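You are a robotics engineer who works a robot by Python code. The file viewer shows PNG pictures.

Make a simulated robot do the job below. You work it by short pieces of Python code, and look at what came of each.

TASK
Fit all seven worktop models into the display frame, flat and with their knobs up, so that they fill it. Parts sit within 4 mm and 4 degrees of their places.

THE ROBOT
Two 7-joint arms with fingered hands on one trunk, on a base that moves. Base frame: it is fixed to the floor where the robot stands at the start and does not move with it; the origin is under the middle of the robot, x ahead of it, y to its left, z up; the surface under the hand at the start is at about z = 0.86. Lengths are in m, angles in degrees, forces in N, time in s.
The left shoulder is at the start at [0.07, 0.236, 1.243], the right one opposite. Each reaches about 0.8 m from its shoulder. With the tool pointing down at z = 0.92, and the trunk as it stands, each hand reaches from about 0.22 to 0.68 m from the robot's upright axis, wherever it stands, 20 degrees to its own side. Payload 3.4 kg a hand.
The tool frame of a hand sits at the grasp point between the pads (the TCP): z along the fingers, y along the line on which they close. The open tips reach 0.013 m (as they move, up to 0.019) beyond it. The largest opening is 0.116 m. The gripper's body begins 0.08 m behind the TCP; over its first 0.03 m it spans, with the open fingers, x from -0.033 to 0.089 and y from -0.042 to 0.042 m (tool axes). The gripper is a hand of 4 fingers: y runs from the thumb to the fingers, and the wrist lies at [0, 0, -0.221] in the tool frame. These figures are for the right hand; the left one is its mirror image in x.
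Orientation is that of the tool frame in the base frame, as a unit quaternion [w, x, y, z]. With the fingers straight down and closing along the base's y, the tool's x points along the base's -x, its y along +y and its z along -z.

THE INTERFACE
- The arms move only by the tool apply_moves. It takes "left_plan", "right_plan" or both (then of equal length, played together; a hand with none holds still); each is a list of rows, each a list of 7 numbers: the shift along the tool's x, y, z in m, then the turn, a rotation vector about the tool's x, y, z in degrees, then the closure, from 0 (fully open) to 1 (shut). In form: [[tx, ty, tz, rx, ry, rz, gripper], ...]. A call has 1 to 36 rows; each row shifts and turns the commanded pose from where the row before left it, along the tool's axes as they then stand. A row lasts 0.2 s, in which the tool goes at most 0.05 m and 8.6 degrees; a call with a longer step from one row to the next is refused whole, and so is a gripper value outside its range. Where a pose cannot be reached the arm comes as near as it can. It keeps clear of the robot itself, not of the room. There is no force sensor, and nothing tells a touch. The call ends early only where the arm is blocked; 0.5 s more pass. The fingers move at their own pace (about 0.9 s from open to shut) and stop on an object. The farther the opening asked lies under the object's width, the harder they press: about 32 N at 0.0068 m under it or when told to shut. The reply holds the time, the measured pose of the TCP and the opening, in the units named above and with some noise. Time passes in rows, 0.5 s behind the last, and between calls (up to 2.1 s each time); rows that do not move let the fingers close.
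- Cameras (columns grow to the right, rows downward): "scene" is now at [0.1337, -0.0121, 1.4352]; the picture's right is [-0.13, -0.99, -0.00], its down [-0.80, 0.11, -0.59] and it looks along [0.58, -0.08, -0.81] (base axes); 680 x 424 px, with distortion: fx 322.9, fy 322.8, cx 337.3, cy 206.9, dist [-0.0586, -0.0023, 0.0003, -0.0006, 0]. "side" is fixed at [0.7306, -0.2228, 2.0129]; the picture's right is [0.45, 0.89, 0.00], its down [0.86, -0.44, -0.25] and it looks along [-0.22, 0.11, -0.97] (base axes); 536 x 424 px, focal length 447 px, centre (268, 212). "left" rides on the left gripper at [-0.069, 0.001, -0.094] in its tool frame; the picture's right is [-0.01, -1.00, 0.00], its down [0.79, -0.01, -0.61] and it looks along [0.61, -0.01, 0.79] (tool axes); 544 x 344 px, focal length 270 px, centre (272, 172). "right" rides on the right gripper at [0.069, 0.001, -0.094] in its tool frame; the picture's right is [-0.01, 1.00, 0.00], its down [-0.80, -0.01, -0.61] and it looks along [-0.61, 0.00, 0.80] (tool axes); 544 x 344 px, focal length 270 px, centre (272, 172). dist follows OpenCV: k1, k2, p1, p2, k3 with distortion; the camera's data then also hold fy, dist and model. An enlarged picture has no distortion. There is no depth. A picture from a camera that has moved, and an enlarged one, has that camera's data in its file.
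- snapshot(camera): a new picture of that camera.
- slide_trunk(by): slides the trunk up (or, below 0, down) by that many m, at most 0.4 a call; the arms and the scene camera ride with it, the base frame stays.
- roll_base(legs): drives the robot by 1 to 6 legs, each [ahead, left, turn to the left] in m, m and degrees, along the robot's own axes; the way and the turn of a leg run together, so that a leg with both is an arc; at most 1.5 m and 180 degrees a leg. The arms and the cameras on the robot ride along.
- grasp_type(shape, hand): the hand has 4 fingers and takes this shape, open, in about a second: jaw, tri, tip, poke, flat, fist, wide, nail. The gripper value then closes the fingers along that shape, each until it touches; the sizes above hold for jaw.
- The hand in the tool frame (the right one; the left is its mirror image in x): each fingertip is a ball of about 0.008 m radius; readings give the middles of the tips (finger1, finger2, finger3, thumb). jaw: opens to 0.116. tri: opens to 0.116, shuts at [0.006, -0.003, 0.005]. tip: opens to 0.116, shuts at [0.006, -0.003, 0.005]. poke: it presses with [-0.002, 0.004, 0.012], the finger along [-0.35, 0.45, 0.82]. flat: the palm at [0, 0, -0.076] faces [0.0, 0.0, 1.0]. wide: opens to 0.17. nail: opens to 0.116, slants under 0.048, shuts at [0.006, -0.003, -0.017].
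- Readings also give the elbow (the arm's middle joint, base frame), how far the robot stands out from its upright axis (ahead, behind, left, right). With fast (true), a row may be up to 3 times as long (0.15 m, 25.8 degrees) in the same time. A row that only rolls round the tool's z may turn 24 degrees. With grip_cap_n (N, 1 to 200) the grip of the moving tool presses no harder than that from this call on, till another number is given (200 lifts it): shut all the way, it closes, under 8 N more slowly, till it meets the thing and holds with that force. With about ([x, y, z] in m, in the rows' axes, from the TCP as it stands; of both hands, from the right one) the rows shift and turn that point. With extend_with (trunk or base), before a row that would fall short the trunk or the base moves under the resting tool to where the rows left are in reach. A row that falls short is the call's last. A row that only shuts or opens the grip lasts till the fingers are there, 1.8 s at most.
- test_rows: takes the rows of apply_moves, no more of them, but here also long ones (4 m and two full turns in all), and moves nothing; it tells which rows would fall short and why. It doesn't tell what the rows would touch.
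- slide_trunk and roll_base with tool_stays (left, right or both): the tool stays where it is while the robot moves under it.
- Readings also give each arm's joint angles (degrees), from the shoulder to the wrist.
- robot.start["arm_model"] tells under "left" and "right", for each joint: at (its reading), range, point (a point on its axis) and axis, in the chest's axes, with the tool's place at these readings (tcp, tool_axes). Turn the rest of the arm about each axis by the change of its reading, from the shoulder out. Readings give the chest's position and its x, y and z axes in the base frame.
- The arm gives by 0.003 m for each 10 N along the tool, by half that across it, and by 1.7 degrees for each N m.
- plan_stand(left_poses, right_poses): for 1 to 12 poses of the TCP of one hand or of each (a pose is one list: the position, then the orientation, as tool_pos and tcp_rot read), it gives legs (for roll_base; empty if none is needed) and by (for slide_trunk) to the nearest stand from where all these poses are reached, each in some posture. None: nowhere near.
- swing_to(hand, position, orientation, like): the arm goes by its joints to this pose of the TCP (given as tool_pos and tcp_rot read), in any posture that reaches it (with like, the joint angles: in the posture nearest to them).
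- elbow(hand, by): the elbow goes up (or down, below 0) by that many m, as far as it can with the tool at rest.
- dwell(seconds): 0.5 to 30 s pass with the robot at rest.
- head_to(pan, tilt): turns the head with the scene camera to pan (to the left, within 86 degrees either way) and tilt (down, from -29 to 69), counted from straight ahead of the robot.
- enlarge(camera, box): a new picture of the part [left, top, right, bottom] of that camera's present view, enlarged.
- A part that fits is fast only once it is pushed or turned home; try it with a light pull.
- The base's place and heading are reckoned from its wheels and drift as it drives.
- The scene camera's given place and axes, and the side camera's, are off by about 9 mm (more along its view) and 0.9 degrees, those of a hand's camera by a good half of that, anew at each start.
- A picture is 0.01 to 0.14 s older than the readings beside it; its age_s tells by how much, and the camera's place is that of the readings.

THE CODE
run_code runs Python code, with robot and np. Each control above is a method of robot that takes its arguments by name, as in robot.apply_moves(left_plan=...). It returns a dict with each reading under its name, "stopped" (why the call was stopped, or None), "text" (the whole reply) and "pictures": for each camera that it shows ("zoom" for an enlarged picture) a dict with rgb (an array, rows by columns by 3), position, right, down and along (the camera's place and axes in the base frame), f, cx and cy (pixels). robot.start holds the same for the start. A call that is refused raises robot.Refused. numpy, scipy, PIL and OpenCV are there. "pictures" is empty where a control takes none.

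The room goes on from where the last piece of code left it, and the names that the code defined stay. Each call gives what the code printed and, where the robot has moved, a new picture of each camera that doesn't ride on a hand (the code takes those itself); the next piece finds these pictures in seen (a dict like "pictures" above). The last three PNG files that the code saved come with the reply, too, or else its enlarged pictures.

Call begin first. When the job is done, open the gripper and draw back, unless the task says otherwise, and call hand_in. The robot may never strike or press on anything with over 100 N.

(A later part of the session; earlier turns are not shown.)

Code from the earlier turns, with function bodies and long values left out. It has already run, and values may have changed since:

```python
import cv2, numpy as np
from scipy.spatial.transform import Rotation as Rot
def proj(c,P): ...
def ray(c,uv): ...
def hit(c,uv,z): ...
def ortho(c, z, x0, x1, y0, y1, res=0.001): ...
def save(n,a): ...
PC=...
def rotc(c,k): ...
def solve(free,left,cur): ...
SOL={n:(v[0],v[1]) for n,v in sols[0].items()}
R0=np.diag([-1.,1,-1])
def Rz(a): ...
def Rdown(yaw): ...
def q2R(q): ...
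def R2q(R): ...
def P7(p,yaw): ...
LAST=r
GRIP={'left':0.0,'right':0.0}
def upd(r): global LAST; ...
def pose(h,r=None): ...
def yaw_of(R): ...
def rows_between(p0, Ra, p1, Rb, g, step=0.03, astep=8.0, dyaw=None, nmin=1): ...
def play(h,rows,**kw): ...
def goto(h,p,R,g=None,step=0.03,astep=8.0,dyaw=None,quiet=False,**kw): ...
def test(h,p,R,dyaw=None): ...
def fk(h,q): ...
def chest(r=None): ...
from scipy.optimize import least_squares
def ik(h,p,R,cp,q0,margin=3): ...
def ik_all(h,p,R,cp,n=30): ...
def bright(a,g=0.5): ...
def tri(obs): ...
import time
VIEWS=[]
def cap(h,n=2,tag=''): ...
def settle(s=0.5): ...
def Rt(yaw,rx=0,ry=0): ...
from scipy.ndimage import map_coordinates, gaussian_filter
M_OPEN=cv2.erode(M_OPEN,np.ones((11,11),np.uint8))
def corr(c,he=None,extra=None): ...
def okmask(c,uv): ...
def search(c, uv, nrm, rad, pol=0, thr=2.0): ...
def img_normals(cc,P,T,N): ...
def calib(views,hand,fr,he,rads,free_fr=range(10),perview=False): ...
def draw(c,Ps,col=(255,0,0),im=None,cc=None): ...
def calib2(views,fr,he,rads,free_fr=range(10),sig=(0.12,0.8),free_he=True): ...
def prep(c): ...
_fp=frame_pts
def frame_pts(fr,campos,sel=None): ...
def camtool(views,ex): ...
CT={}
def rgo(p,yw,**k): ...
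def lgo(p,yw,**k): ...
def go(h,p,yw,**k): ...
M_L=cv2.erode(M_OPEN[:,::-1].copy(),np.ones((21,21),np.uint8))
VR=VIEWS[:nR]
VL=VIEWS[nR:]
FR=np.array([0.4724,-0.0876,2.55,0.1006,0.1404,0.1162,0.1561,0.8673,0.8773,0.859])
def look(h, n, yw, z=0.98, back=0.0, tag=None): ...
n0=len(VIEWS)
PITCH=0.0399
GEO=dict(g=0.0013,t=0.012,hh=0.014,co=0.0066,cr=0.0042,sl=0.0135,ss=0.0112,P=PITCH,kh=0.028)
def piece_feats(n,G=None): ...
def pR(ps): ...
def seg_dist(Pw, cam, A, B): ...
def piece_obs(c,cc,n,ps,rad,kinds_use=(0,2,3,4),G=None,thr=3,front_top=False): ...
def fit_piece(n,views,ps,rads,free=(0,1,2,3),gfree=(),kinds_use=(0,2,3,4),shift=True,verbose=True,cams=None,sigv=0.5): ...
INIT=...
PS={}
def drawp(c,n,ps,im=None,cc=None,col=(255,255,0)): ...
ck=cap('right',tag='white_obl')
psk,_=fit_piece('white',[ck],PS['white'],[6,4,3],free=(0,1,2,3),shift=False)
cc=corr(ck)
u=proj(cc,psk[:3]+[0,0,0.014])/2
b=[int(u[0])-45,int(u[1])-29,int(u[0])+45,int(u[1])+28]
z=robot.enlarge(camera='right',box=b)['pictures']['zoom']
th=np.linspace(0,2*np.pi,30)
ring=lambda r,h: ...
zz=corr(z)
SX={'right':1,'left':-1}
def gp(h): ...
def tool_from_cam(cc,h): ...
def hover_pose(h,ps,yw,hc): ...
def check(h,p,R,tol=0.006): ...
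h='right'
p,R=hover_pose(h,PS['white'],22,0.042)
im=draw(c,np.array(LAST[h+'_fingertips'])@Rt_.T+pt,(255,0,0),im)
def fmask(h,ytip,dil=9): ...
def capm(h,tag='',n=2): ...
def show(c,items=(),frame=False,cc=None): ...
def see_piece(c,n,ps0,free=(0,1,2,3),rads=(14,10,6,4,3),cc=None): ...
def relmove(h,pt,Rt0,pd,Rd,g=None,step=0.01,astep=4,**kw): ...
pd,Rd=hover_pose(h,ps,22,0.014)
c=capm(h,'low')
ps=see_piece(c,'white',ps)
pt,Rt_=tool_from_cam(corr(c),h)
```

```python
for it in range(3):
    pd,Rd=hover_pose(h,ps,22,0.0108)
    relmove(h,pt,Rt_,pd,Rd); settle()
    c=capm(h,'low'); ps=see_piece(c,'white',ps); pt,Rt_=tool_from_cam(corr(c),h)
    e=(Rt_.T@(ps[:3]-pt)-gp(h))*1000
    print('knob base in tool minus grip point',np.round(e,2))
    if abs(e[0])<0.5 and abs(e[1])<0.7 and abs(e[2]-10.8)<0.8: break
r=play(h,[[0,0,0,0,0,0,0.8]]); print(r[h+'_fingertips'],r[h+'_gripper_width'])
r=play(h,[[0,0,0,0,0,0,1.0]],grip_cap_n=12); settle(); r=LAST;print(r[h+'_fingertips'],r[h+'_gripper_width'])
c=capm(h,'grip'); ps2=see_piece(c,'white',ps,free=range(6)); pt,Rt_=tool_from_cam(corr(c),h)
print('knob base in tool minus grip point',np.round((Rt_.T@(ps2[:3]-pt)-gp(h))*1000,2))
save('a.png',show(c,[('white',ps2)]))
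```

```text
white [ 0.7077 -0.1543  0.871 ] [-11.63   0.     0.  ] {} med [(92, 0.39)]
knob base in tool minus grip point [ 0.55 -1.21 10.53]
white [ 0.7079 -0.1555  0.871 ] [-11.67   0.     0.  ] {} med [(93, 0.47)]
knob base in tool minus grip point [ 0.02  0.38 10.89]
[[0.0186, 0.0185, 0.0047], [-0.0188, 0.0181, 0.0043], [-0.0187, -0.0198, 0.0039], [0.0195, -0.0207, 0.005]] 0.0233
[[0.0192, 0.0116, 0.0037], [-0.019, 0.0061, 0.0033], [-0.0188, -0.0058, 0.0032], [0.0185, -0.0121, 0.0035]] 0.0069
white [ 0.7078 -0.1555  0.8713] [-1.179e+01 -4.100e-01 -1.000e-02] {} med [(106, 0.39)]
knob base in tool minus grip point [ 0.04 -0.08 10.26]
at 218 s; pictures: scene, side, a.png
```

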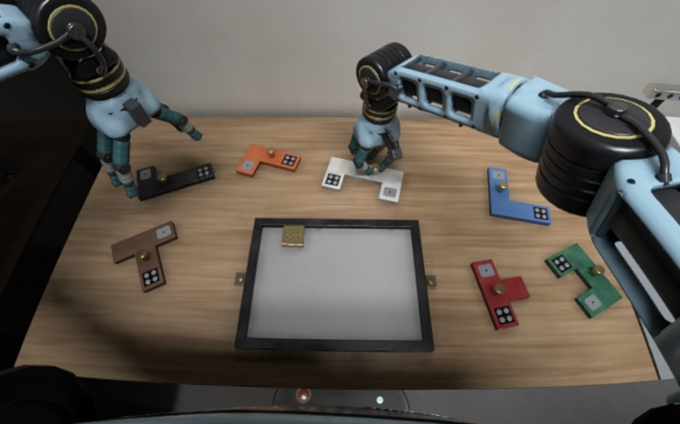

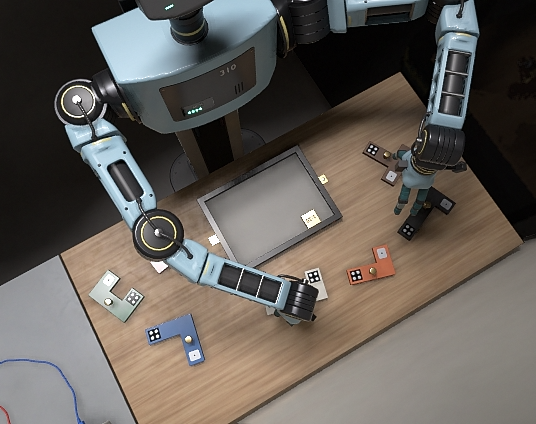

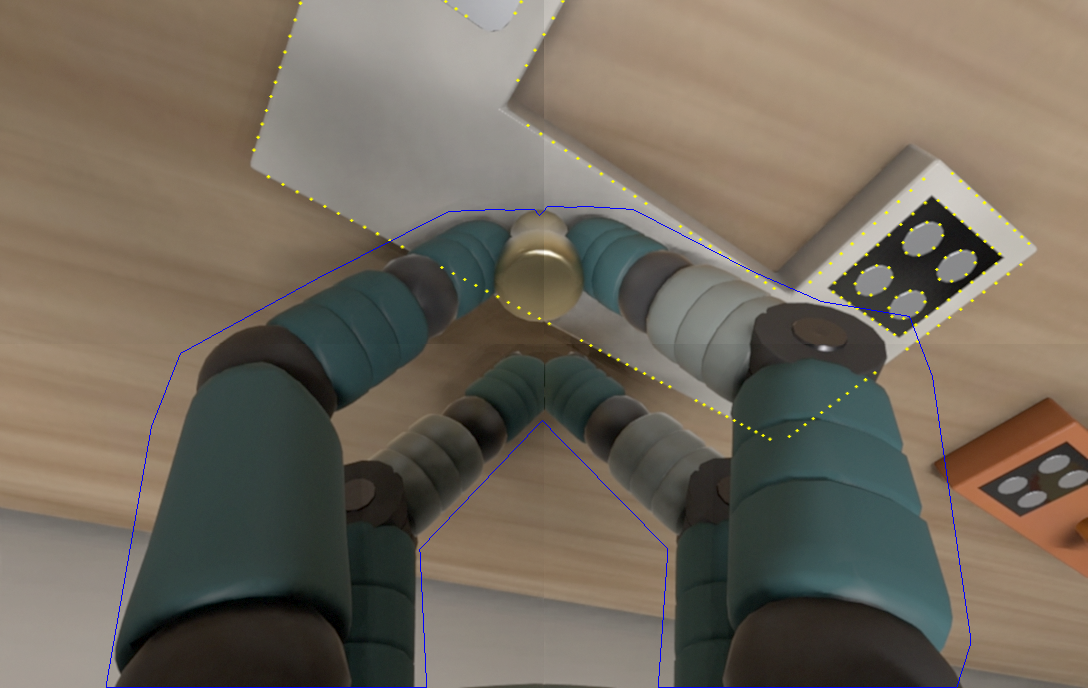

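```python
def ps2T(ps): return ps[:3].copy(),pR(ps)
def T2ps(p,R):
    z=R[:,2]; ax=np.cross([0,0,1],z); s=np.linalg.norm(ax); rv=ax/s*np.arcsin(s) if s>1e-9 else np.zeros(3)
    Ry=Rot.from_rotvec(rv).as_matrix().T@R
    return np.r_[p,np.degrees(np.arctan2(Ry[1,0],Ry[0,0])),np.degrees(rv[:2])]
def inhand(ps,pt,Rt0): return Rt0.T@(ps[:3]-pt),Rt0.T@pR(ps)
def predict(IH,pt,Rt0): return T2ps(pt+Rt0@IH[0],Rt0@IH[1])
def ihstr(IH,h): return 'in hand mm %s rot %s'%(np.round((IH[0]-gp(h))*1000,2),np.round(T2ps(IH[0],R0@IH[1])[3:],2))
IH=inhand(ps2,pt,Rt_); print(ihstr(IH,h))
play(h,[[0,0,-0.003,0,0,0,1.0]]*5); settle()
c=capm(h,'lift'); pt,Rt_=tool_from_cam(corr(c),h)
ps3=see_piece(c,'white',predict(IH,pt,Rt_),free=range(6)); IH=inhand(ps3,pt,Rt_); print(ihstr(IH,h),LAST[h+'_fingertips'])
settle(3)
c=capm(h,'lift'); pt,Rt_=tool_from_cam(corr(c),h)
ps3=see_piece(c,'white',predict(IH,pt,Rt_),free=range(6)); IH=inhand(ps3,pt,Rt_); print(ihstr(IH,h))
save('a.png',show(c,[('white',ps3)]))
```

```text
in hand mm [ 0.04 -0.08 10.26] rot [-33.68  -0.31   0.43]
white [ 0.7087 -0.1568  0.8882] [-10.74  -2.41   0.67] {} med [(60, 0.25)]
in hand mm [ 0.25 -0.45  8.69] rot [-32.66  -1.78   1.31] [[0.0188, 0.0111, 0.0048], [-0.019, 0.0061, 0.0033], [-0.0188, -0.0058, 0.0032], [0.0185, -0.0121, 0.0035]]
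white [ 0.7087 -0.1568  0.8882] [-10.76  -2.36   0.64] {} med [(60, 0.27)]
in hand mm [ 0.23 -0.46  8.67] rot [-32.68  -1.75   1.26]
at 223 s; pictures: scene, side, a.png
```

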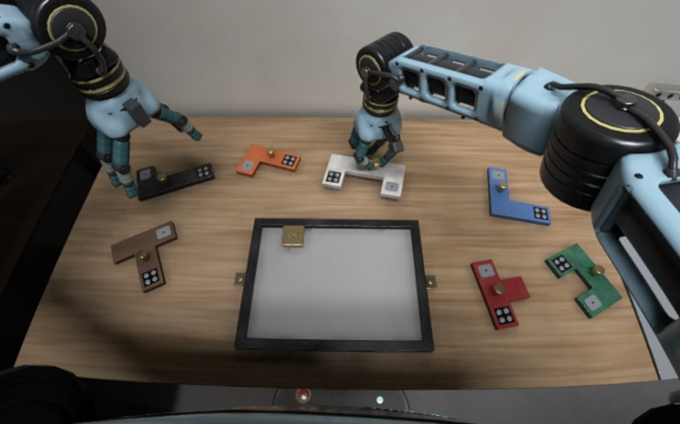

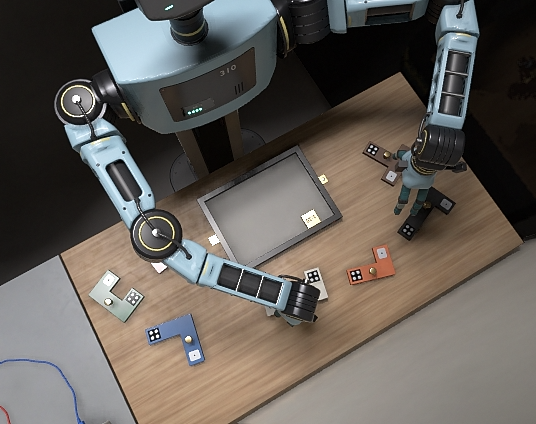

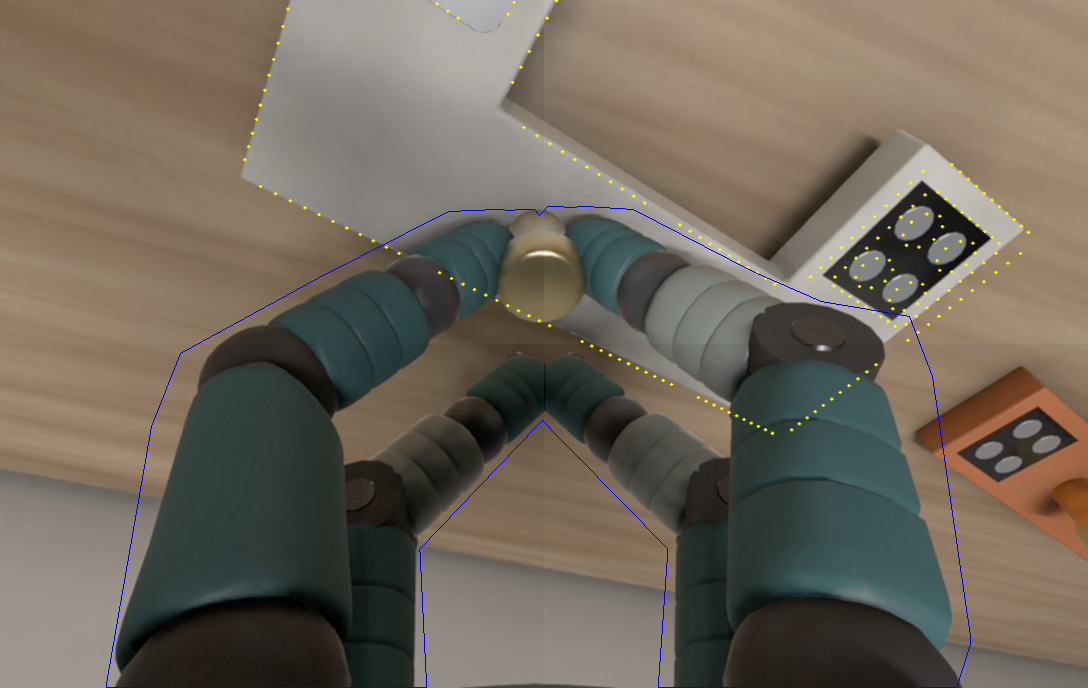

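```python
from scipy.optimize import minimize
def gradimgs(c,sig):
    k='g%g'%sig
    if k not in c:
        im=c['rgb'].astype(np.float32); s=cv2.GaussianBlur(im,(0,0),sig)
        gx=cv2.Sobel(s,cv2.CV_32F,1,0,ksize=3)/8*sig*2.5; gy=cv2.Sobel(s,cv2.CV_32F,0,1,ksize=3)/8*sig*2.5
        c[k]=np.concatenate([gx,gy],-1)
    return c[k]
def global_piece(c,n,ps0,cc,pivot=0.009,tilts=(-6,-3,0,3,6),yaws=(-2,0,2),top=6,verbose=False):
    P,T,N,pol,kind=piece_feats(n); R=pR(ps0); Pw=P@R.T+ps0[:3]
    uv,nr,ok=img_normals(cc,Pw,T@R.T,N@R.T)
    facing=np.sum((cc['position']-Pw)*(N@R.T),1)>0
    ok&=(kind!=1)&okmask(c,uv)&(seg_dist(Pw,cc['position'],ps0[:3],ps0[:3]+R[:,2]*GEO['kh'])>0.012)
    P,nr,pol,kind=P[ok],nr[ok],pol[ok],kind[ok]; w=np.where((kind==0)&facing[ok],0.5,1.0)
    piv=ps0[:3]+R[:,2]*pivot
    def mk(x):
        D=Rot.from_rotvec(x[3:],degrees=True).as_matrix(); return piv+x[:3]/1000+D@(ps0[:3]-piv),D@R
    def score(x,sig):
        p,Rx=mk(x); u=proj(cc,P@Rx.T+p).astype(np.float32); G=gradimgs(c,sig)
        g=np.concatenate([cv2.remap(np.ascontiguousarray(G[...,:3]) if 0 else G3[sig][0],u[None,:,0],u[None,:,1],cv2.INTER_LINEAR)[0],cv2.remap(G3[sig][1],u[None,:,0],u[None,:,1],cv2.INTER_LINEAR)[0]],1)
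        d=g[:,:3]*nr[:,:1]+g[:,3:]*nr[:,1:]
        m=np.where(pol==0,np.linalg.norm(d,axis=1)/1.732,np.maximum(d.mean(1)*pol,0))
        return -np.sum(w*np.sqrt(m+1))/w.sum()+0.004*np.sum(x[:3]**2)
    G3={s:(np.ascontiguousarray(gradimgs(c,s)[...,:3]),np.ascontiguousarray(gradimgs(c,s)[...,3:])) for s in (4,1.5)}
    st=[np.array([0,0,0,a,b,y],float) for a in tilts for b in tilts for y in yaws]
    st=sorted(st,key=lambda x:score(x,4))[:top]; out=[]
    for x in st:
        for sig,d in [(4,1.0),(1.5,0.4)]:
            s=minimize(score,x,args=(sig,),method='Nelder-Mead',options=dict(initial_simplex=np.vstack([x,x+d*np.eye(6)]),maxfev=350,xatol=0.03,fatol=1e-3)); x=s.x
        out.append((s.fun,x))
    out.sort(key=lambda a:a[0])
    if verbose:
        for f,x in out: print(round(f,3),np.round(x,2))
    return T2ps(*mk(out[0][1]))
def see6(c,n,ps0,cc=None,**k):
    cc=cc or corr(c,None,c.get('ex'))
    ps=global_piece(c,n,np.array(ps0,float),cc,**k)
    ps,_=fit_piece(n,[c],ps,[4,3,3],free=range(6),shift=False,cams=[cc])
    return ps
t0=time.time()
ps3=see6(c,'white',ps3,verbose=True); IH=inhand(ps3,pt,Rt_); print(ihstr(IH,h),time.time()-t0)
save('a.png',show(c,[('white',ps3)]))
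```

```text
-7.47 [-0.28  0.13 -1.32 -1.33 -0.83  0.1 ]
-7.469 [-0.3   0.08 -1.29 -1.24 -1.12  0.13]
-7.466 [-0.35  0.09 -1.26 -1.25 -1.17  0.11]
-7.463 [-0.37  0.09 -1.21 -1.26 -1.27  0.11]
-7.462 [-0.36  0.1  -1.23 -1.24 -1.35  0.14]
-4.756 [ 1.15 -1.04 -1.78 -0.91 -3.63 -1.96]
white [ 0.7087 -0.1569  0.8869] [-10.68  -3.86   0.49] {} med [(111, 0.38)]
in hand mm [ 0.23 -0.49  9.97] rot [-32.6   -3.19   1.68] 0.9289255142211914
at 223 s; pictures: a.png
```

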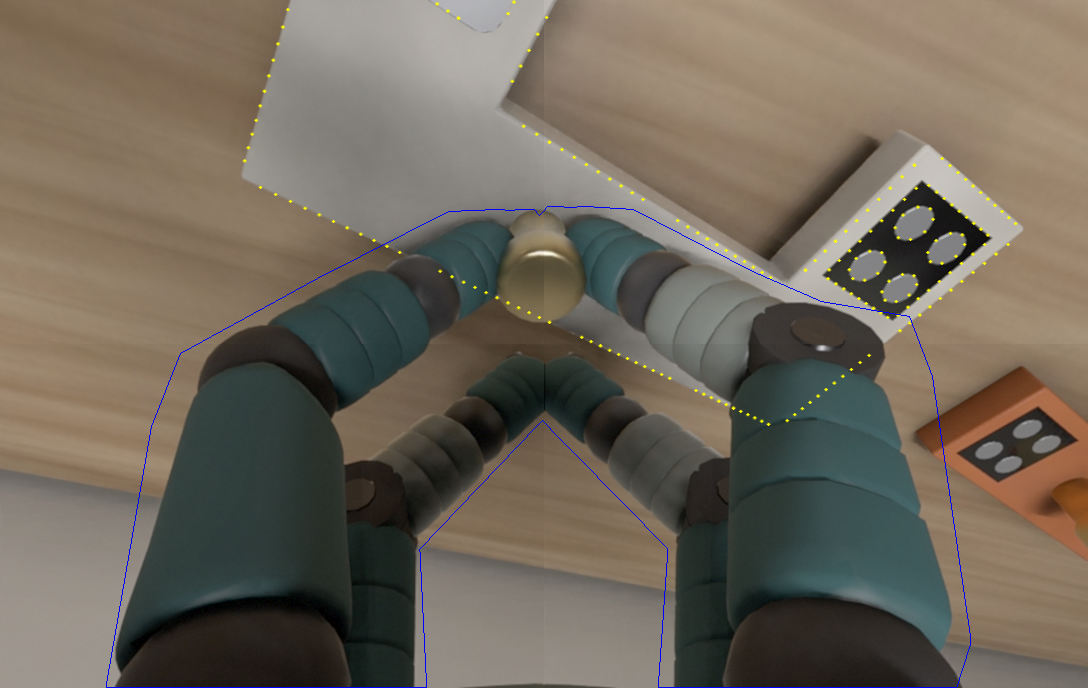

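```python
def target(n,dz=0.0):
    k,(r_,c_)=SOL[n]
    p=Rz(FR[2])@np.array([(2-r_)*PITCH,(3-c_)*PITCH,0])+[FR[0],FR[1],FR[7]+0.012+dz]
    return np.r_[p,(FR[2]+90*k+180)%360-180,0,0]
def tool_for(IH,ps):
    R=pR(ps)@IH[1].T; return ps[:3]-R@IH[0],R
for n in SOL: print(n,np.round(target(n),4))
p0,Ra=pose(h)
goto(h,p0+[0,0,0.06],Ra,step=0.012)
pd,Rd=tool_for(IH,target('white',0.07))
p0,Ra=pose(h); dy=(yaw_of(Rd)-yaw_of(Ra))%360; print(pd,yaw_of(Rd),dy)
mid=np.array([0.53,-0.08,0.965]); Rm=Rz(dy*0.8)@Ra
rows=rows_between(p0,Ra,mid,Rm,1.0,0.04,15,dy*0.8)+rows_between(mid,Rm,pd,Rd,1.0,0.04,15)+rows_between(pd,Rd,pd-[0,0,0.07],Rd,1.0,0.04,15)
print(robot.test_rows(right_plan=rows)['text'])
```

```text
orange [5.069e-01 3.380e-02 8.793e-01 9.255e+01 0.000e+00 0.000e+00]
brown [ 0.5123 -0.0858  0.8793  2.55    0.      0.    ]
red [ 5.1580e-01 -1.6550e-01  8.7930e-01 -1.7745e+02  0.0000e+00  0.0000e+00]
black [ 0.4777 -0.2072  0.8793 92.55    0.      0.    ]
green [ 0.4706 -0.0477  0.8793  2.55    0.      0.    ]
blue [ 0.4343 -0.1292  0.8793  2.55    0.      0.    ]
white [ 3.8910e-01 -1.1400e-02  8.7930e-01 -1.7745e+02  0.0000e+00  0.0000e+00]
right at [ 0.7245 -0.1484  0.9622] err mm [-1.8  0.8  1.7] rot err [0. 0. 0.] j [88.2, 6.4, -99.5, 55.1, -86.1, 81.0, 116.4] w 0.0069
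[ 0.37356675 -0.02197667  0.96433224] -144.8468233268695 193.25230815024196
every row is in reach
right fingertips at the last pose, as now bent (base frame): [[0.397, -0.022, 0.888], [0.362, -0.039, 0.89], [0.356, -0.03, 0.889], [0.383, -0.002, 0.888]]
at 225 s; pictures: scene, side
```

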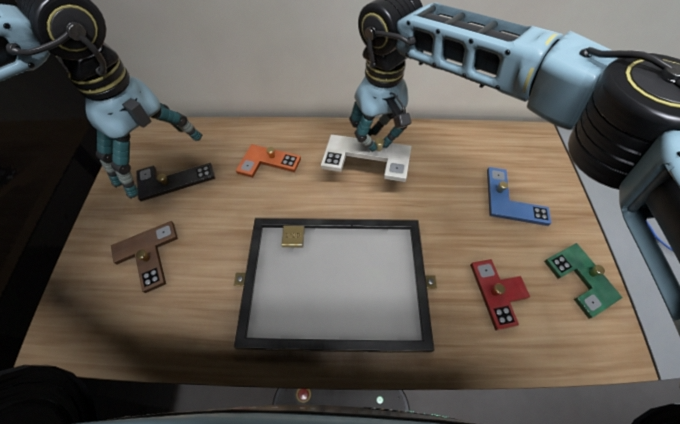

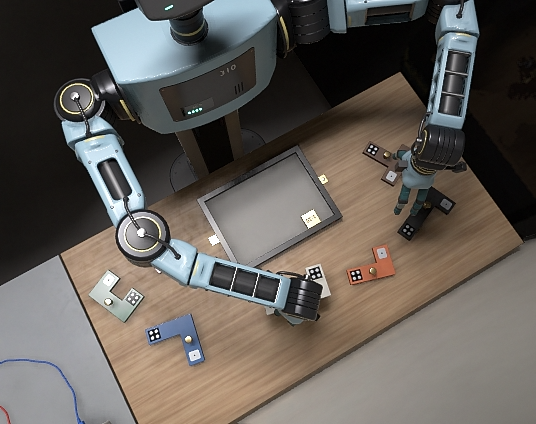

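```python
PLACED={}
def occl_mask(cc,items,shape,dil=7):
    m=np.zeros(shape,np.uint8)
    for n,ps in items:
        cells,kn=PC[n]; R=pR(ps); boxes=[]
        for rc in cells:
            x,y=-(rc[0]-kn[0])*PITCH,-(rc[1]-kn[1])*PITCH
            boxes.append(np.array([[x+a*0.0195,y+b*0.0195,z] for a in(1,-1) for b in(1,-1) for z in(0,-0.012)]))
        boxes.append(np.array([[0.009*np.cos(t),0.009*np.sin(t),z] for t in np.arange(8)*np.pi/4 for z in (0,0.022)]))
        for B in boxes:
            W=B@R.T+ps[:3]
            if (((W-cc['position'])@cc['along'])<0.02).any(): continue
            cv2.fillConvexPoly(m,cv2.convexHull(np.clip(proj(cc,W),-1e4,1e4).astype(np.int32)),1)
    return cv2.dilate(m,np.ones((dil,dil),np.uint8)) if dil else m
def knob_mask(cc,items,shape,dil=7):
    m=np.zeros(shape,np.uint8)
    for n,ps in items:
        W=np.array([[0.0095*np.cos(t),0.0095*np.sin(t),z] for t in np.arange(8)*np.pi/4 for z in (0,0.022)])@pR(ps).T+ps[:3]
        if (((W-cc['position'])@cc['along'])<0.02).any(): continue
        cv2.fillConvexPoly(m,cv2.convexHull(np.clip(proj(cc,W),-1e4,1e4).astype(np.int32)),1)
    return cv2.dilate(m,np.ones((dil,dil),np.uint8))
def withmask(c,occ):
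    prep(c); base=c.get('mask'); base=M_OPEN if base is None else base
    if base.shape!=occ.shape: base=cv2.resize(base,occ.shape[::-1],interpolation=cv2.INTER_NEAREST)
    return {**c,'mask':base&(1-occ)}
def localize(c,held=None,rads=(9,5,3,3),sig=(0.08,0.6),verbose=True,use_placed=True):
    # held: (name, in-hand pose); returns the correction of this view against the frame and the placed pieces
    h=c['hand']; ex=np.zeros(6); sg=np.array([sig[0]]*3+[sig[1]]*3); shp=c['rgb'].shape[:2]
    cc=corr(c); hl=[]
    if held: hl=[(held[0],predict(held[1],*tool_from_cam(cc,h)))]
    mh=occl_mask(cc,hl,shp,11); pls=[(n,p) for n,p in PLACED.items() if not held or n!=held[0]]
    for rad in rads:
        cc=corr(c,None,ex)
        P,T,N,pol,sel,kinds=frame_pts(FR,cc['position'])
        uv,nr,front=img_normals(cc,P,T,N)
        c1=withmask(c,mh|occl_mask(cc,pls,shp,13))
        m,ok,b=search(c1,uv,nr,rad,pol,thr=3); ok&=front&(np.linalg.norm(P-cc['position'],axis=1)<0.45)
        Ps=[P[ok]];ms=[m[ok]];ns=[nr[ok]]; cnt={'frame':np.bincount(kinds[ok],minlength=8).tolist()}
        if use_placed and rad<7:
            c2=withmask(c,mh|knob_mask(cc,pls,shp))
            for n,p in pls:
                good,m2,n2,k2=piece_obs(c2,cc,n,p,rad,(2,3,4))
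                Ps.append((piece_feats(n)[0]@pR(p).T+p[:3])[good]);ms.append(m2);ns.append(n2); cnt[n]=int(good.sum())
        Ps=np.vstack(Ps);ms=np.vstack(ms);ns=np.vstack(ns)
        def res(x): return np.r_[np.sum((proj(corr(c,None,x),Ps)-ms)*ns,1),x/sg*1.0]
        fs=max(0.5,rad/4)
        def loss(z):
            r=np.zeros((3,len(z))); t=1+z; r[0]=np.log(t);r[1]=1/t;r[2]=-1/t**2
            r[0,-6:]=z[-6:];r[1,-6:]=1;r[2,-6:]=0; return r
        s=least_squares(res,ex,loss=loss,f_scale=fs,max_nfev=20); ex=s.x
    c['ex']=ex; rr=res(ex)[:-6]
    if verbose: print('  loc',np.round(ex,2),cnt,'med',round(float(np.median(np.abs(rr))),2) if len(rr) else None,'sd',np.round(np.sqrt(np.diag(np.linalg.inv(s.jac.T@s.jac)))[3:],2))
    return corr(c,None,ex)
def perr(ps,tg):
    d=Rz(FR[2]).T@(ps[:3]-tg[:3])*1000
    return np.r_[d,(ps[3]-tg[3]+180)%360-180,ps[4:]]
def measure_held(h,n,IH,glob=True,tag='held'):
    c=capm(h,tag); cc=localize(c,(n,IH)); pt,Rt0=tool_from_cam(cc,h)
    ps=predict(IH,pt,Rt0)
    if glob: ps=see6(c,n,ps,cc=cc,tilts=(-2,0,2),yaws=(-1,0,1),top=3)
    else: ps,_=fit_piece(n,[c],ps,[4,3,3],free=range(6),shift=False,cams=[cc])
    IH=inhand(ps,pt,Rt0); print('  ',ihstr(IH,h),'| vs place (mm far, left, up; deg)',np.round(perr(ps,target(n)),2))
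    return c,ps,IH,pt,Rt0
goto(h,mid,Rm,dyaw=dy*0.8,step=0.02,astep=6); check(h,mid,Rm)
goto(h,pd,Rd,step=0.02,astep=6); check(h,pd,Rd)
pd,Rd=tool_for(IH,target('white',0.03)); goto(h,pd,Rd,step=0.012); settle()
c,ps,IH,pt,Rt_=measure_held(h,'white',IH)
save('a.png',show(c,[('white',ps)],frame=True))
```

```text
right at [ 0.5293 -0.0796  0.9638] err mm [-0.7  0.4 -1.2] rot err [0.02 0.39 0.29] j [91.2, 11.9, -100.8, 102.0, -91.0, 79.1, 2.9] w 0.0069
right at [ 0.3745 -0.022   0.9603] err mm [ 0.9 -0.  -4. ] rot err [-0.06 -0.21  0.02] j [90.9, -8.7, -101.0, 111.0, -92.1, 82.8, -5.7] w 0.0069
right at [ 0.3729 -0.0217  0.9264] err mm [-0.7  0.3  2.1] rot err [-0.09 -0.1   0.02] j [88.0, -9.7, -106.1, 109.1, -96.0, 79.2, -5.7] w 0.0069
  loc [ 0.09 -0.02 -0.01 -0.02  0.45 -0.55] {'frame': [0, 0, 0, 0, 0, 8, 14, 15]} med 0.53 sd [0.6  0.27 0.28]
white [ 0.3893 -0.0125  0.9104] [-1.7621e+02 -5.4000e-01 -6.0000e-02] {} med [(116, 0.31)]
   in hand mm [-0.16 -0.59 10.47] rot [-31.35  -2.87   1.26] | vs place (mm far, left, up; deg) [ 0.09 -1.11 31.13  1.24 -0.54 -0.06]
at 234 s; pictures: scene, side, a.png
```

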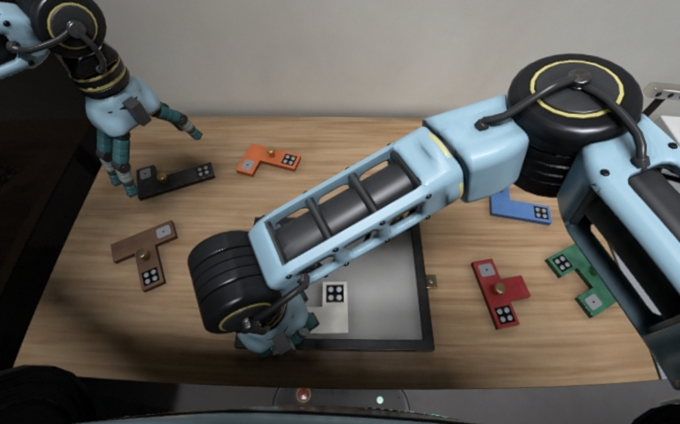

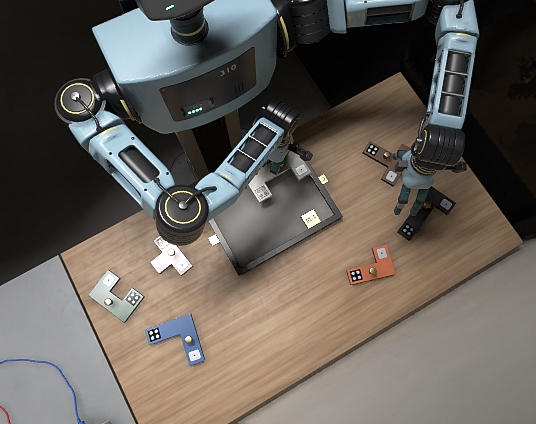

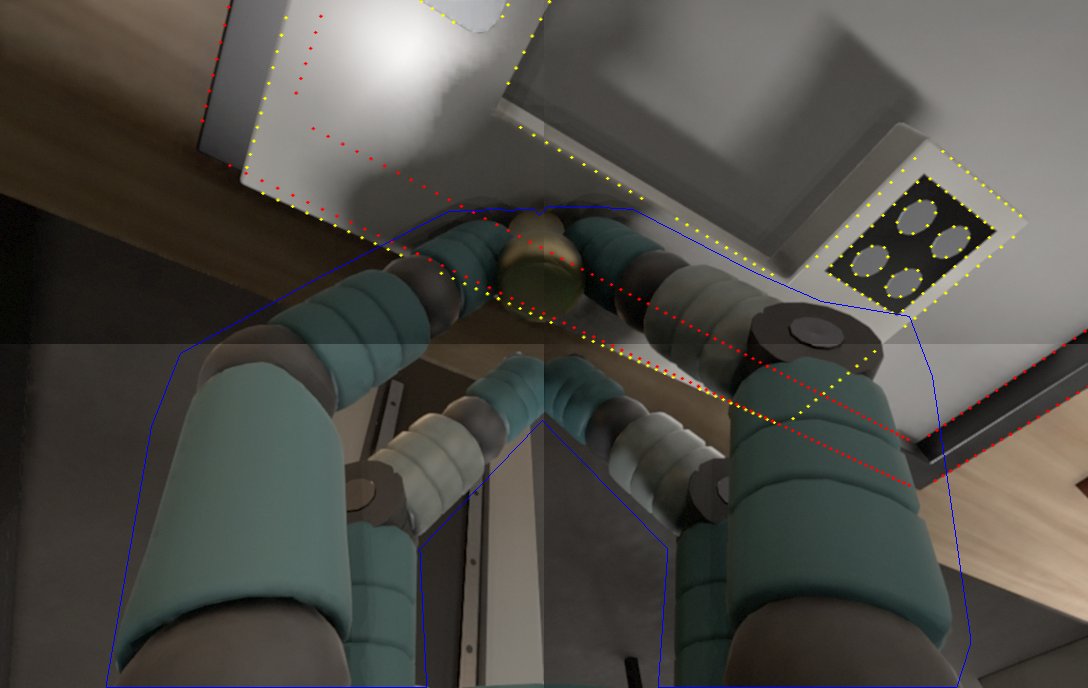

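```python
def servo(h,n,IH,pt,Rt0,dz,off=(0,0,0),step=0.006,glob=True):
    tg=target(n,dz); tg[:2]+=(Rz(FR[2])@np.array([off[0],off[1],0]))[:2]/1000; tg[3]+=off[2]
    pd,Rd=tool_for(IH,tg); r=relmove(h,pt,Rt0,pd,Rd,step=step); 
    if r['stopped']: raise RuntimeError('stopped')
    settle()
    return measure_held(h,n,IH,glob)
c,ps,IH,pt,Rt_=servo(h,'white',IH,pt,Rt_,0.0135)
c,ps,IH,pt,Rt_=servo(h,'white',IH,pt,Rt_,0.0135)
save('a.png',show(c,[('white',ps)],frame=True))
```

```text
loc [ 0.03 -0.01 -0.02 -0.02  0.46  0.33] {'frame': [0, 0, 0, 0, 0, 9, 12, 12]} med 0.4 sd [0.6  0.26 0.28]
white [ 0.3894 -0.0111  0.8938] [-1.7744e+02  3.6000e-01 -1.5000e-01] {} med [(115, 0.35)]
   in hand mm [ 0.15 -0.9  10.25] rot [-31.38  -2.76   1.54] | vs place (mm far, left, up; deg) [ 2.400e-01  3.600e-01  1.447e+01  1.000e-02  3.600e-01 -1.500e-01]
  loc [ 0.01 -0.01 -0.01 -0.01  0.26  0.4 ] {'frame': [0, 0, 0, 0, 0, 9, 12, 12]} med 0.4 sd [0.6  0.26 0.28]
white [ 0.3905 -0.0117  0.8918] [-1.7736e+02 -8.0000e-02 -5.0000e-02] {} med [(115, 0.35)]
   in hand mm [-0.1 -0.6 10.5] rot [-31.3   -2.81   1.64] | vs place (mm far, left, up; deg) [ 1.37 -0.29 12.54  0.09 -0.08 -0.05]
at 237 s; pictures: scene, side, a.png
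```

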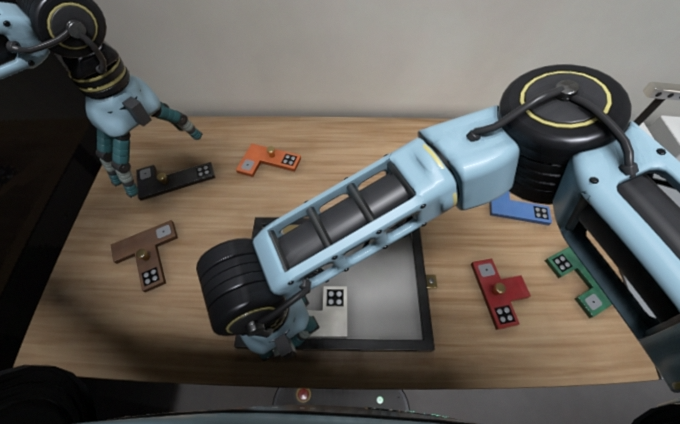

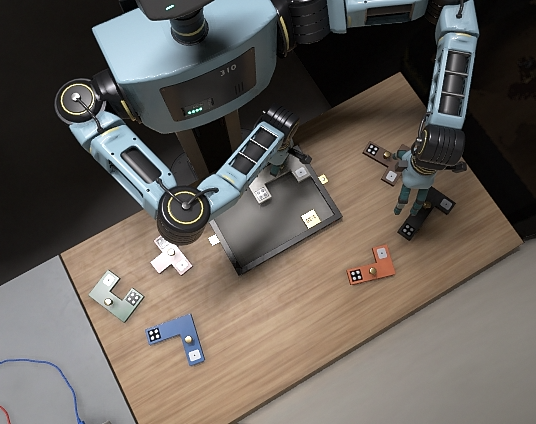

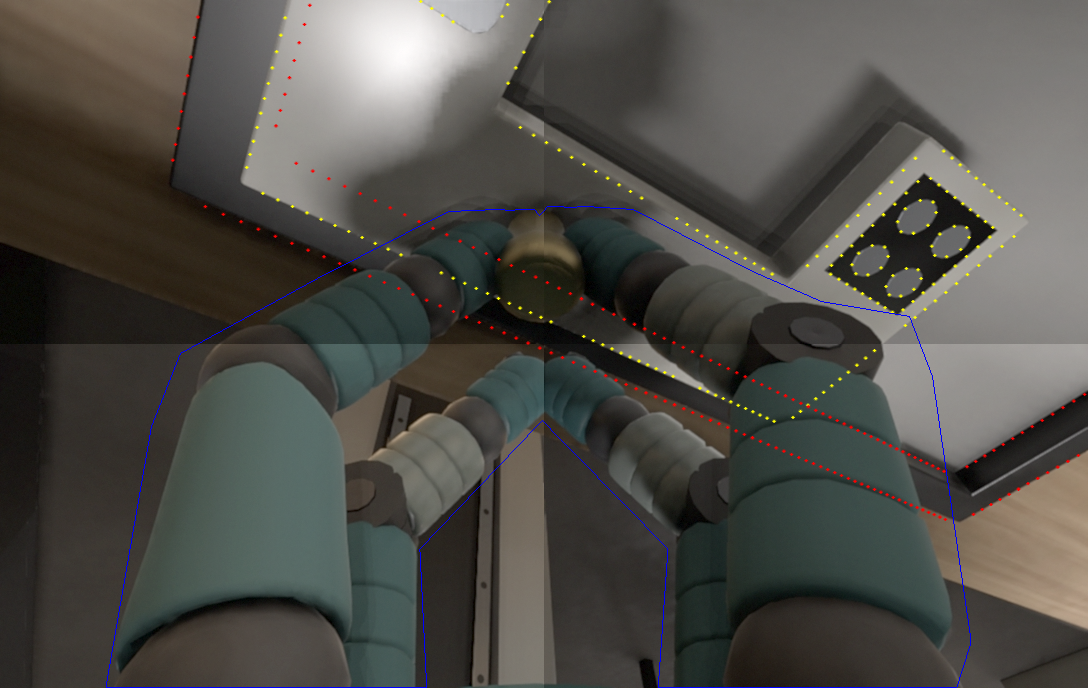

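```python
def search(c,uv,nrm,rad,pol=0,thr=2.0):
    sm=prep(c); s=np.arange(-rad-1,rad+1.01,0.5)
    pts=uv[:,None,:]+s[None,:,None]*nrm[:,None,:]
    v=np.stack([map_coordinates(sm[...,k],[pts[...,1],pts[...,0]],order=1,mode='nearest') for k in range(3)],-1)
    g=(v[:,2:]-v[:,:-2]); s2=s[1:-1]
    pol=np.broadcast_to(pol,(len(uv),))
    mag=np.where(pol[:,None]==0,np.linalg.norm(g,axis=-1)/1.732,g.mean(-1)*pol[:,None])
    mag=np.where(pol[:,None]==2,(g[...,0]-g[...,2])*1.5,mag)
    valid=okmask(c,pts[:,1:-1].reshape(-1,2)).reshape(mag.shape)
    mag=np.where(valid,mag,0)
    k=np.argmax(mag[:,1:-1],1)+1; i=np.arange(len(uv))
    a,b,d=mag[i,k-1],mag[i,k],mag[i,k+1]
    den=a-2*b+d; off=np.where(den<-1e-6,0.5*(a-d)/np.minimum(den,-1e-6),0)
    t=s2[k]+np.clip(off,-1,1)*0.5
    ok=(b>thr)&(b>=a)&(b>=d)&valid[i,k-1]&valid[i,k+1]&okmask(c,uv)
    return uv+t[:,None]*nrm,ok,b
def frame_pts(fr,campos,sel=None):
    P,T,N,pol,sel,kinds=_fp(fr,campos,sel); k=kinds!=2; pol=np.where(kinds==3,2,pol)
    return P[k],T[k],N[k],pol[k],sel,kinds[k]
# check on the calibration views that the colour edge agrees with the model
dd=[]
for v in VR+VL:
    cc=corr(v,None,v['ex']); P,T,N,pol,sel,kinds=frame_pts(FR,cc['position']); uv,n_,front=img_normals(cc,P,T,N); m,ok,b=search(v,uv,n_,5,pol,thr=3); ok&=front&(kinds==3)
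    if ok.sum()>5: dd.append((int(ok.sum()),round(float(np.median(np.sum((m-uv)*n_,1)[ok])),1)))
print(dd)
for v in VIEWS[-2:]:
    cc=localize(v,('white',IH)); pt,Rt_=tool_from_cam(cc,h); ps=see6(v,'white',predict(IH,pt,Rt_),cc=cc,tilts=(0,),yaws=(0,),top=1); print(np.round(perr(ps,target('white')),2))
IH=inhand(ps,pt,Rt_)
im=show(c,[('white',ps)],frame=True); save('a.png',cv2.resize(im[0:344,100:644],None,fx=2,fy=2,interpolation=cv2.INTER_CUBIC))
```

```text
[(43, -0.0), (15, -0.3), (28, -0.5), (71, -0.2), (69, -0.1), (55, -0.1), (54, -0.0), (54, -0.0), (59, -0.2), (40, -0.2), (54, -0.1), (56, -0.1), (61, 1.4), (33, -0.8), (50, -0.3), (25, -0.6), (66, -0.3), (69, -0.5), (64, -0.1), (68, -0.1), (55, -0.1), (15, -0.0), (38, -0.2), (50, -0.0), (66, -0.1), (47, -0.3), (54, 0.0), (54, -0.1), (59, -0.1), (35, -0.3)]
  loc [ 0.02 -0.01 -0.02  0.08  0.48  0.32] {'frame': [0, 0, 0, 1, 0, 9, 12, 12]} med 0.38 sd [0.35 0.25 0.27]
white [ 0.3897 -0.0111  0.894 ] [-177.57    0.44    0.25] {} med [(115, 0.28)]
[ 0.53  0.26 14.72 -0.12  0.44  0.25]
  loc [ 0.01 -0.01 -0.01 -0.01  0.26  0.4 ] {'frame': [0, 0, 0, 0, 0, 9, 12, 12]} med 0.4 sd [0.6  0.26 0.28]
white [ 0.3905 -0.0117  0.8918] [-1.7736e+02 -8.0000e-02 -4.0000e-02] {} med [(115, 0.36)]
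[ 1.37 -0.29 12.54  0.09 -0.08 -0.04]
at 237 s; pictures: a.png
```

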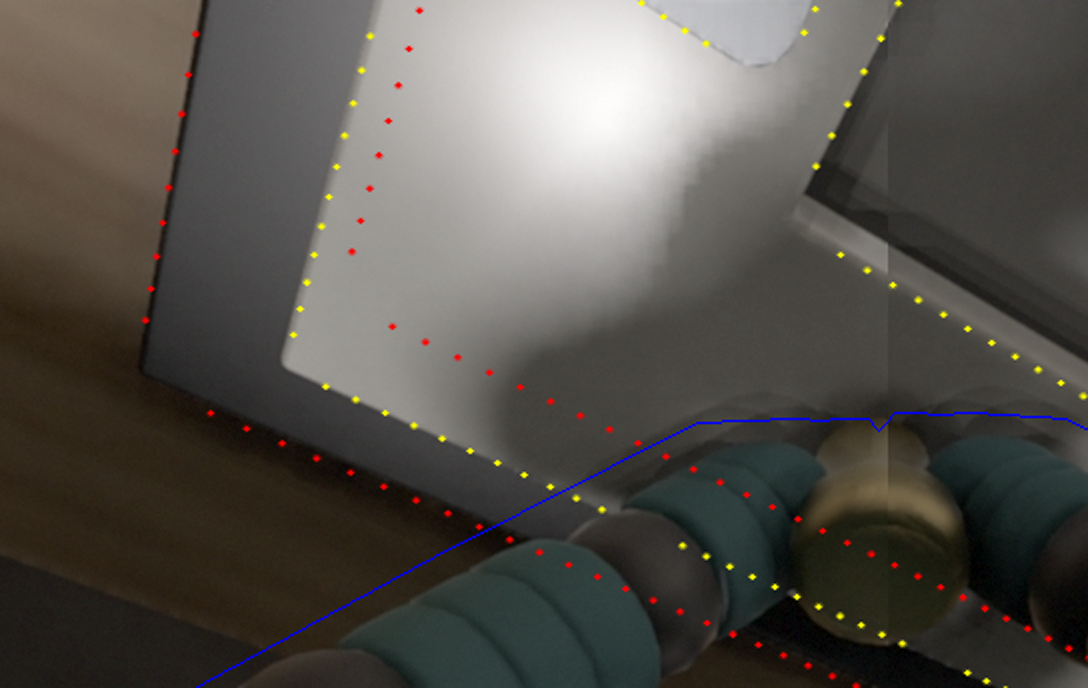

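```python
c,ps,IH,pt,Rt_=servo(h,'white',IH,pt,Rt_,0.003,off=(0.6,0,0),step=0.003)
print(LAST[h+'_tool_pos'])
save('a.png',show(c,[('white',ps)],frame=True))
```

```text
loc [ 0.01 -0.02  0.01  0.13 -0.01  0.14] {'frame': [0, 0, 0, 2, 0, 9, 10, 9]} med 0.34 sd [0.41 0.26 0.28]
white [ 0.3879 -0.0116  0.883 ] [-177.51   -0.62   -1.15] {} med [(115, 0.3)]
   in hand mm [ 0.39 -1.22 10.47] rot [-31.44  -1.72   2.27] | vs place (mm far, left, up; deg) [-1.19 -0.09  3.67 -0.06 -0.62 -1.15]
[0.3729, -0.0227, 0.8983]
at 238 s; pictures: scene, side, a.png
```

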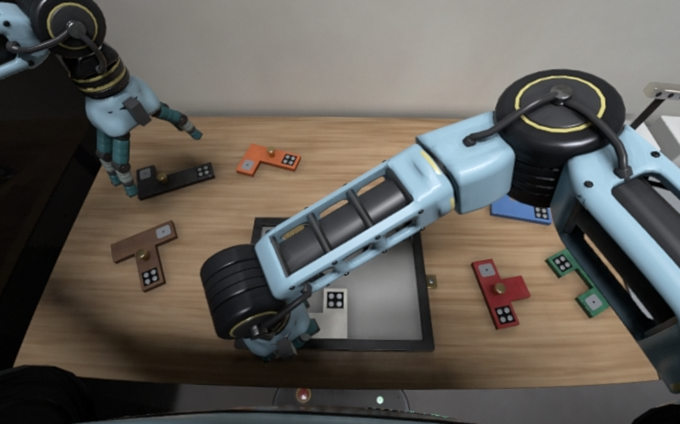

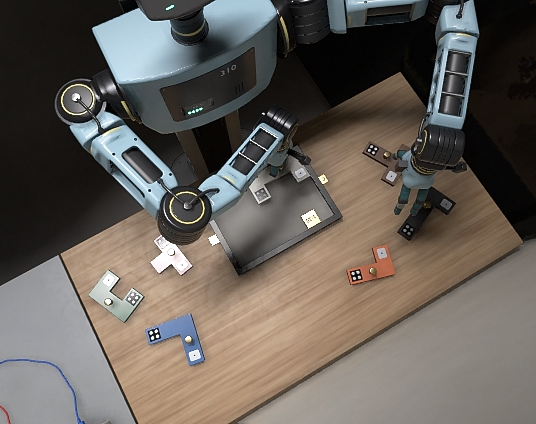

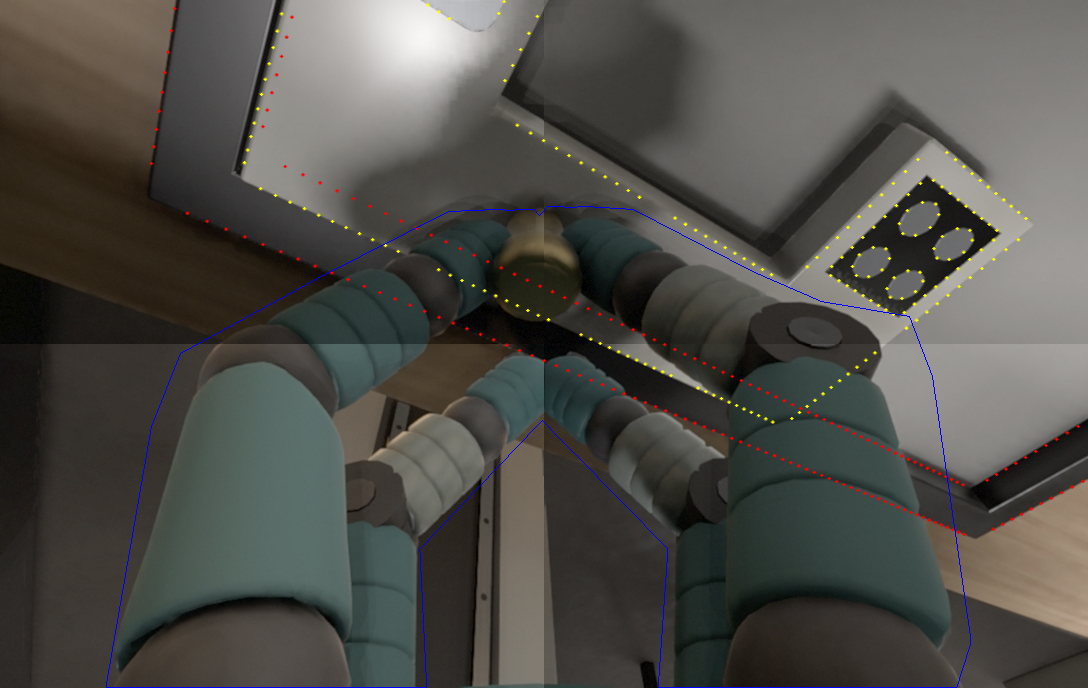

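```python
c,ps,IH,pt,Rt_=servo(h,'white',IH,pt,Rt_,0.0,off=(-0.3,0.1,0),step=0.002)
print(LAST[h+'_tool_pos'],LAST[h+'_fingertips'])
save('a.png',show(c,[('white',ps)],frame=True))
```

```text
loc [-0.03 -0.02 -0.    0.18 -0.14  0.23] {'frame': [0, 0, 0, 4, 0, 9, 9, 8]} med 0.36 sd [0.31 0.25 0.25]
white [ 0.3886 -0.0115  0.8794] [-177.57    0.22   -0.46] {} med [(114, 0.26)]
   in hand mm [ 0.41 -1.29 10.51] rot [-31.37  -1.69   2.71] | vs place (mm far, left, up; deg) [-0.53 -0.04  0.07 -0.12  0.22 -0.46]
[0.3725, -0.0219, 0.8945] [[0.0196, 0.0111, 0.0037], [-0.019, 0.0061, 0.0033], [-0.0188, -0.0058, 0.0032], [0.0185, -0.0121, 0.0035]]
at 240 s; pictures: scene, side, a.png
```

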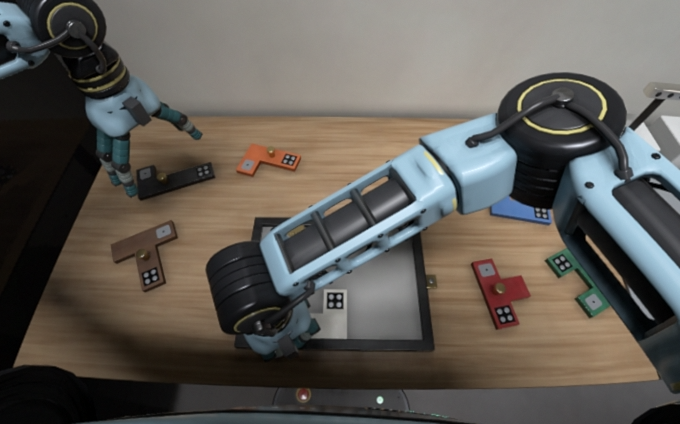

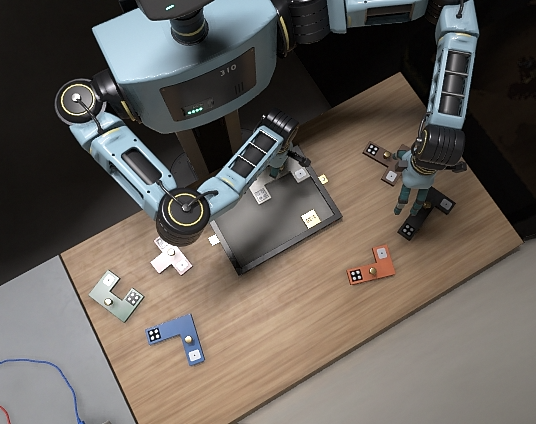

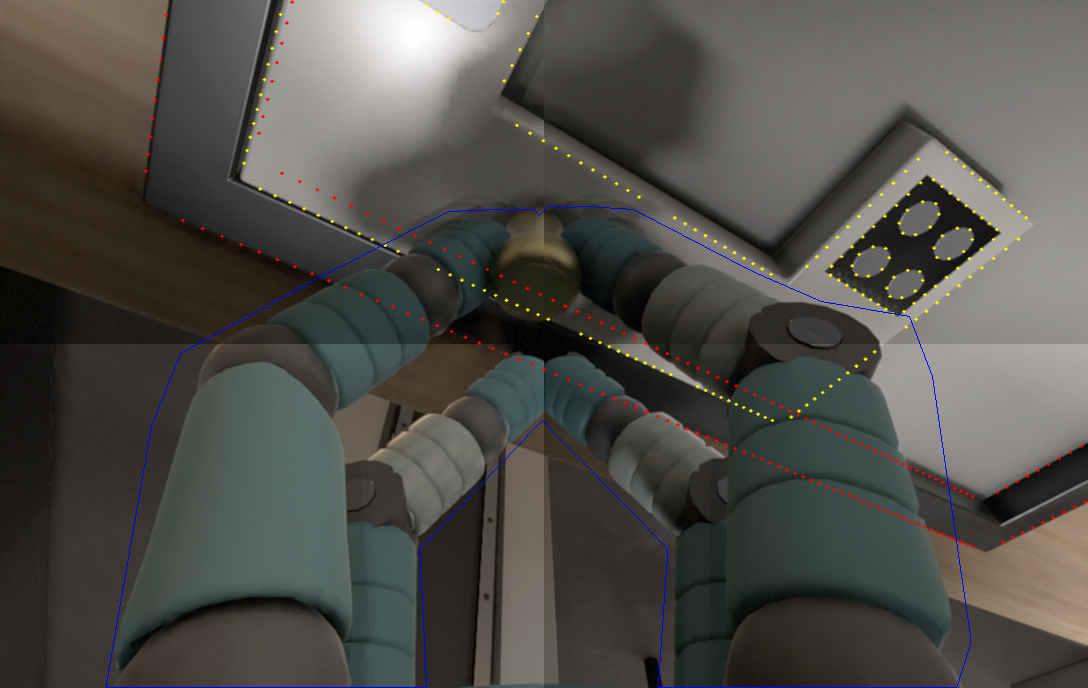

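```python
def release(h):
    play(h,[[0,0,0,0,0,0,g] for g in (0.93,0.9,0.87,0.84,0.8,0.76,0.72)])
    settle()
    print('open',LAST[h+'_gripper_width'],LAST[h+'_fingertips'])
def up(h,d,g=None):
    p0,Ra=pose(h); return goto(h,p0+[0,0,d],Ra,step=0.012,g=g)
def survey(h,names,tag='survey',upd_=True,n=2):
    c=capm(h,tag,n); out={}
    cc=localize(c,use_placed=False)
    for n in names:
        ps=PLACED.get(n,target(n))
        c2=withmask(c,knob_mask(cc,list(PLACED.items()),c['rgb'].shape[:2]))
        ps,_=fit_piece(n,[c2],ps,[5,4,3],free=(0,1,2,3),shift=False,cams=[cc],verbose=False,kinds_use=(0,2,3,4))
        print('  ',n,'n',len(fit_piece.rr[0]),'med',np.round(np.median(np.abs(fit_piece.rr[0])),2) if len(fit_piece.rr[0]) else None,'vs place',np.round(perr(ps,target(n))[:4],2)); out[n]=ps
    return c,out
np.set_printoptions(suppress=True,linewidth=160)
release(h)
c=capm(h,'rel'); cc=localize(c,('white',IH)); ps=see6(c,'white',ps,cc=cc,tilts=(0,),yaws=(-1,0,1),top=2); print(np.round(perr(ps,target('white')),2))
PLACED['white']=np.r_[ps[:2],target('white')[2],ps[3],0,0]
up(h,0.04)
rgo([0.43,-0.06,1.0],190,g=0.0); settle()
c,o=survey(h,['white'])
save('a.png',show(c,list(o.items()),frame=True))
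```

```text
open 0.0331 [[0.0193, 0.0243, 0.0059], [-0.0189, 0.024, 0.0043], [-0.0197, -0.0244, 0.005], [0.0187, -0.0234, 0.0035]]
  loc [-0.03 -0.01  0.   -0.03 -0.21  0.39] {'frame': [0, 0, 0, 8, 0, 9, 9, 8]} med 0.23 sd [0.27 0.24 0.26]
white [ 0.3886 -0.0113  0.8788] [-177.5     0.15   -0.34] {} med [(114, 0.33)]
[-0.56  0.13 -0.5  -0.05  0.15 -0.34]
right at [ 0.3741 -0.0216  0.9347] err mm [ 1.5  0.4 -0.4] rot err [0. 0. 0.] j [88.4, -8.3, -104.6, 110.1, -94.7, 79.1, -5.2] w 0.0331
right at [ 0.4288 -0.0587  1.0002] err mm [-1.2  1.3  0.2] rot err [ 0.33  0.14 -0.13] j [94.3, 6.7, -96.3, 116.7, -88.9, 82.5, 9.7] w 0.1149
  loc [-0.    0.02 -0.07 -0.38  0.24  0.22] {'frame': [0, 0, 0, 37, 4, 14, 21, 12]} med 0.1 sd [0.33 0.35 0.14]
   white n 175 med 0.24 vs place [-0.74 -0.02 -0.35  0.05]
at 246 s; pictures: scene, side, a.png
```

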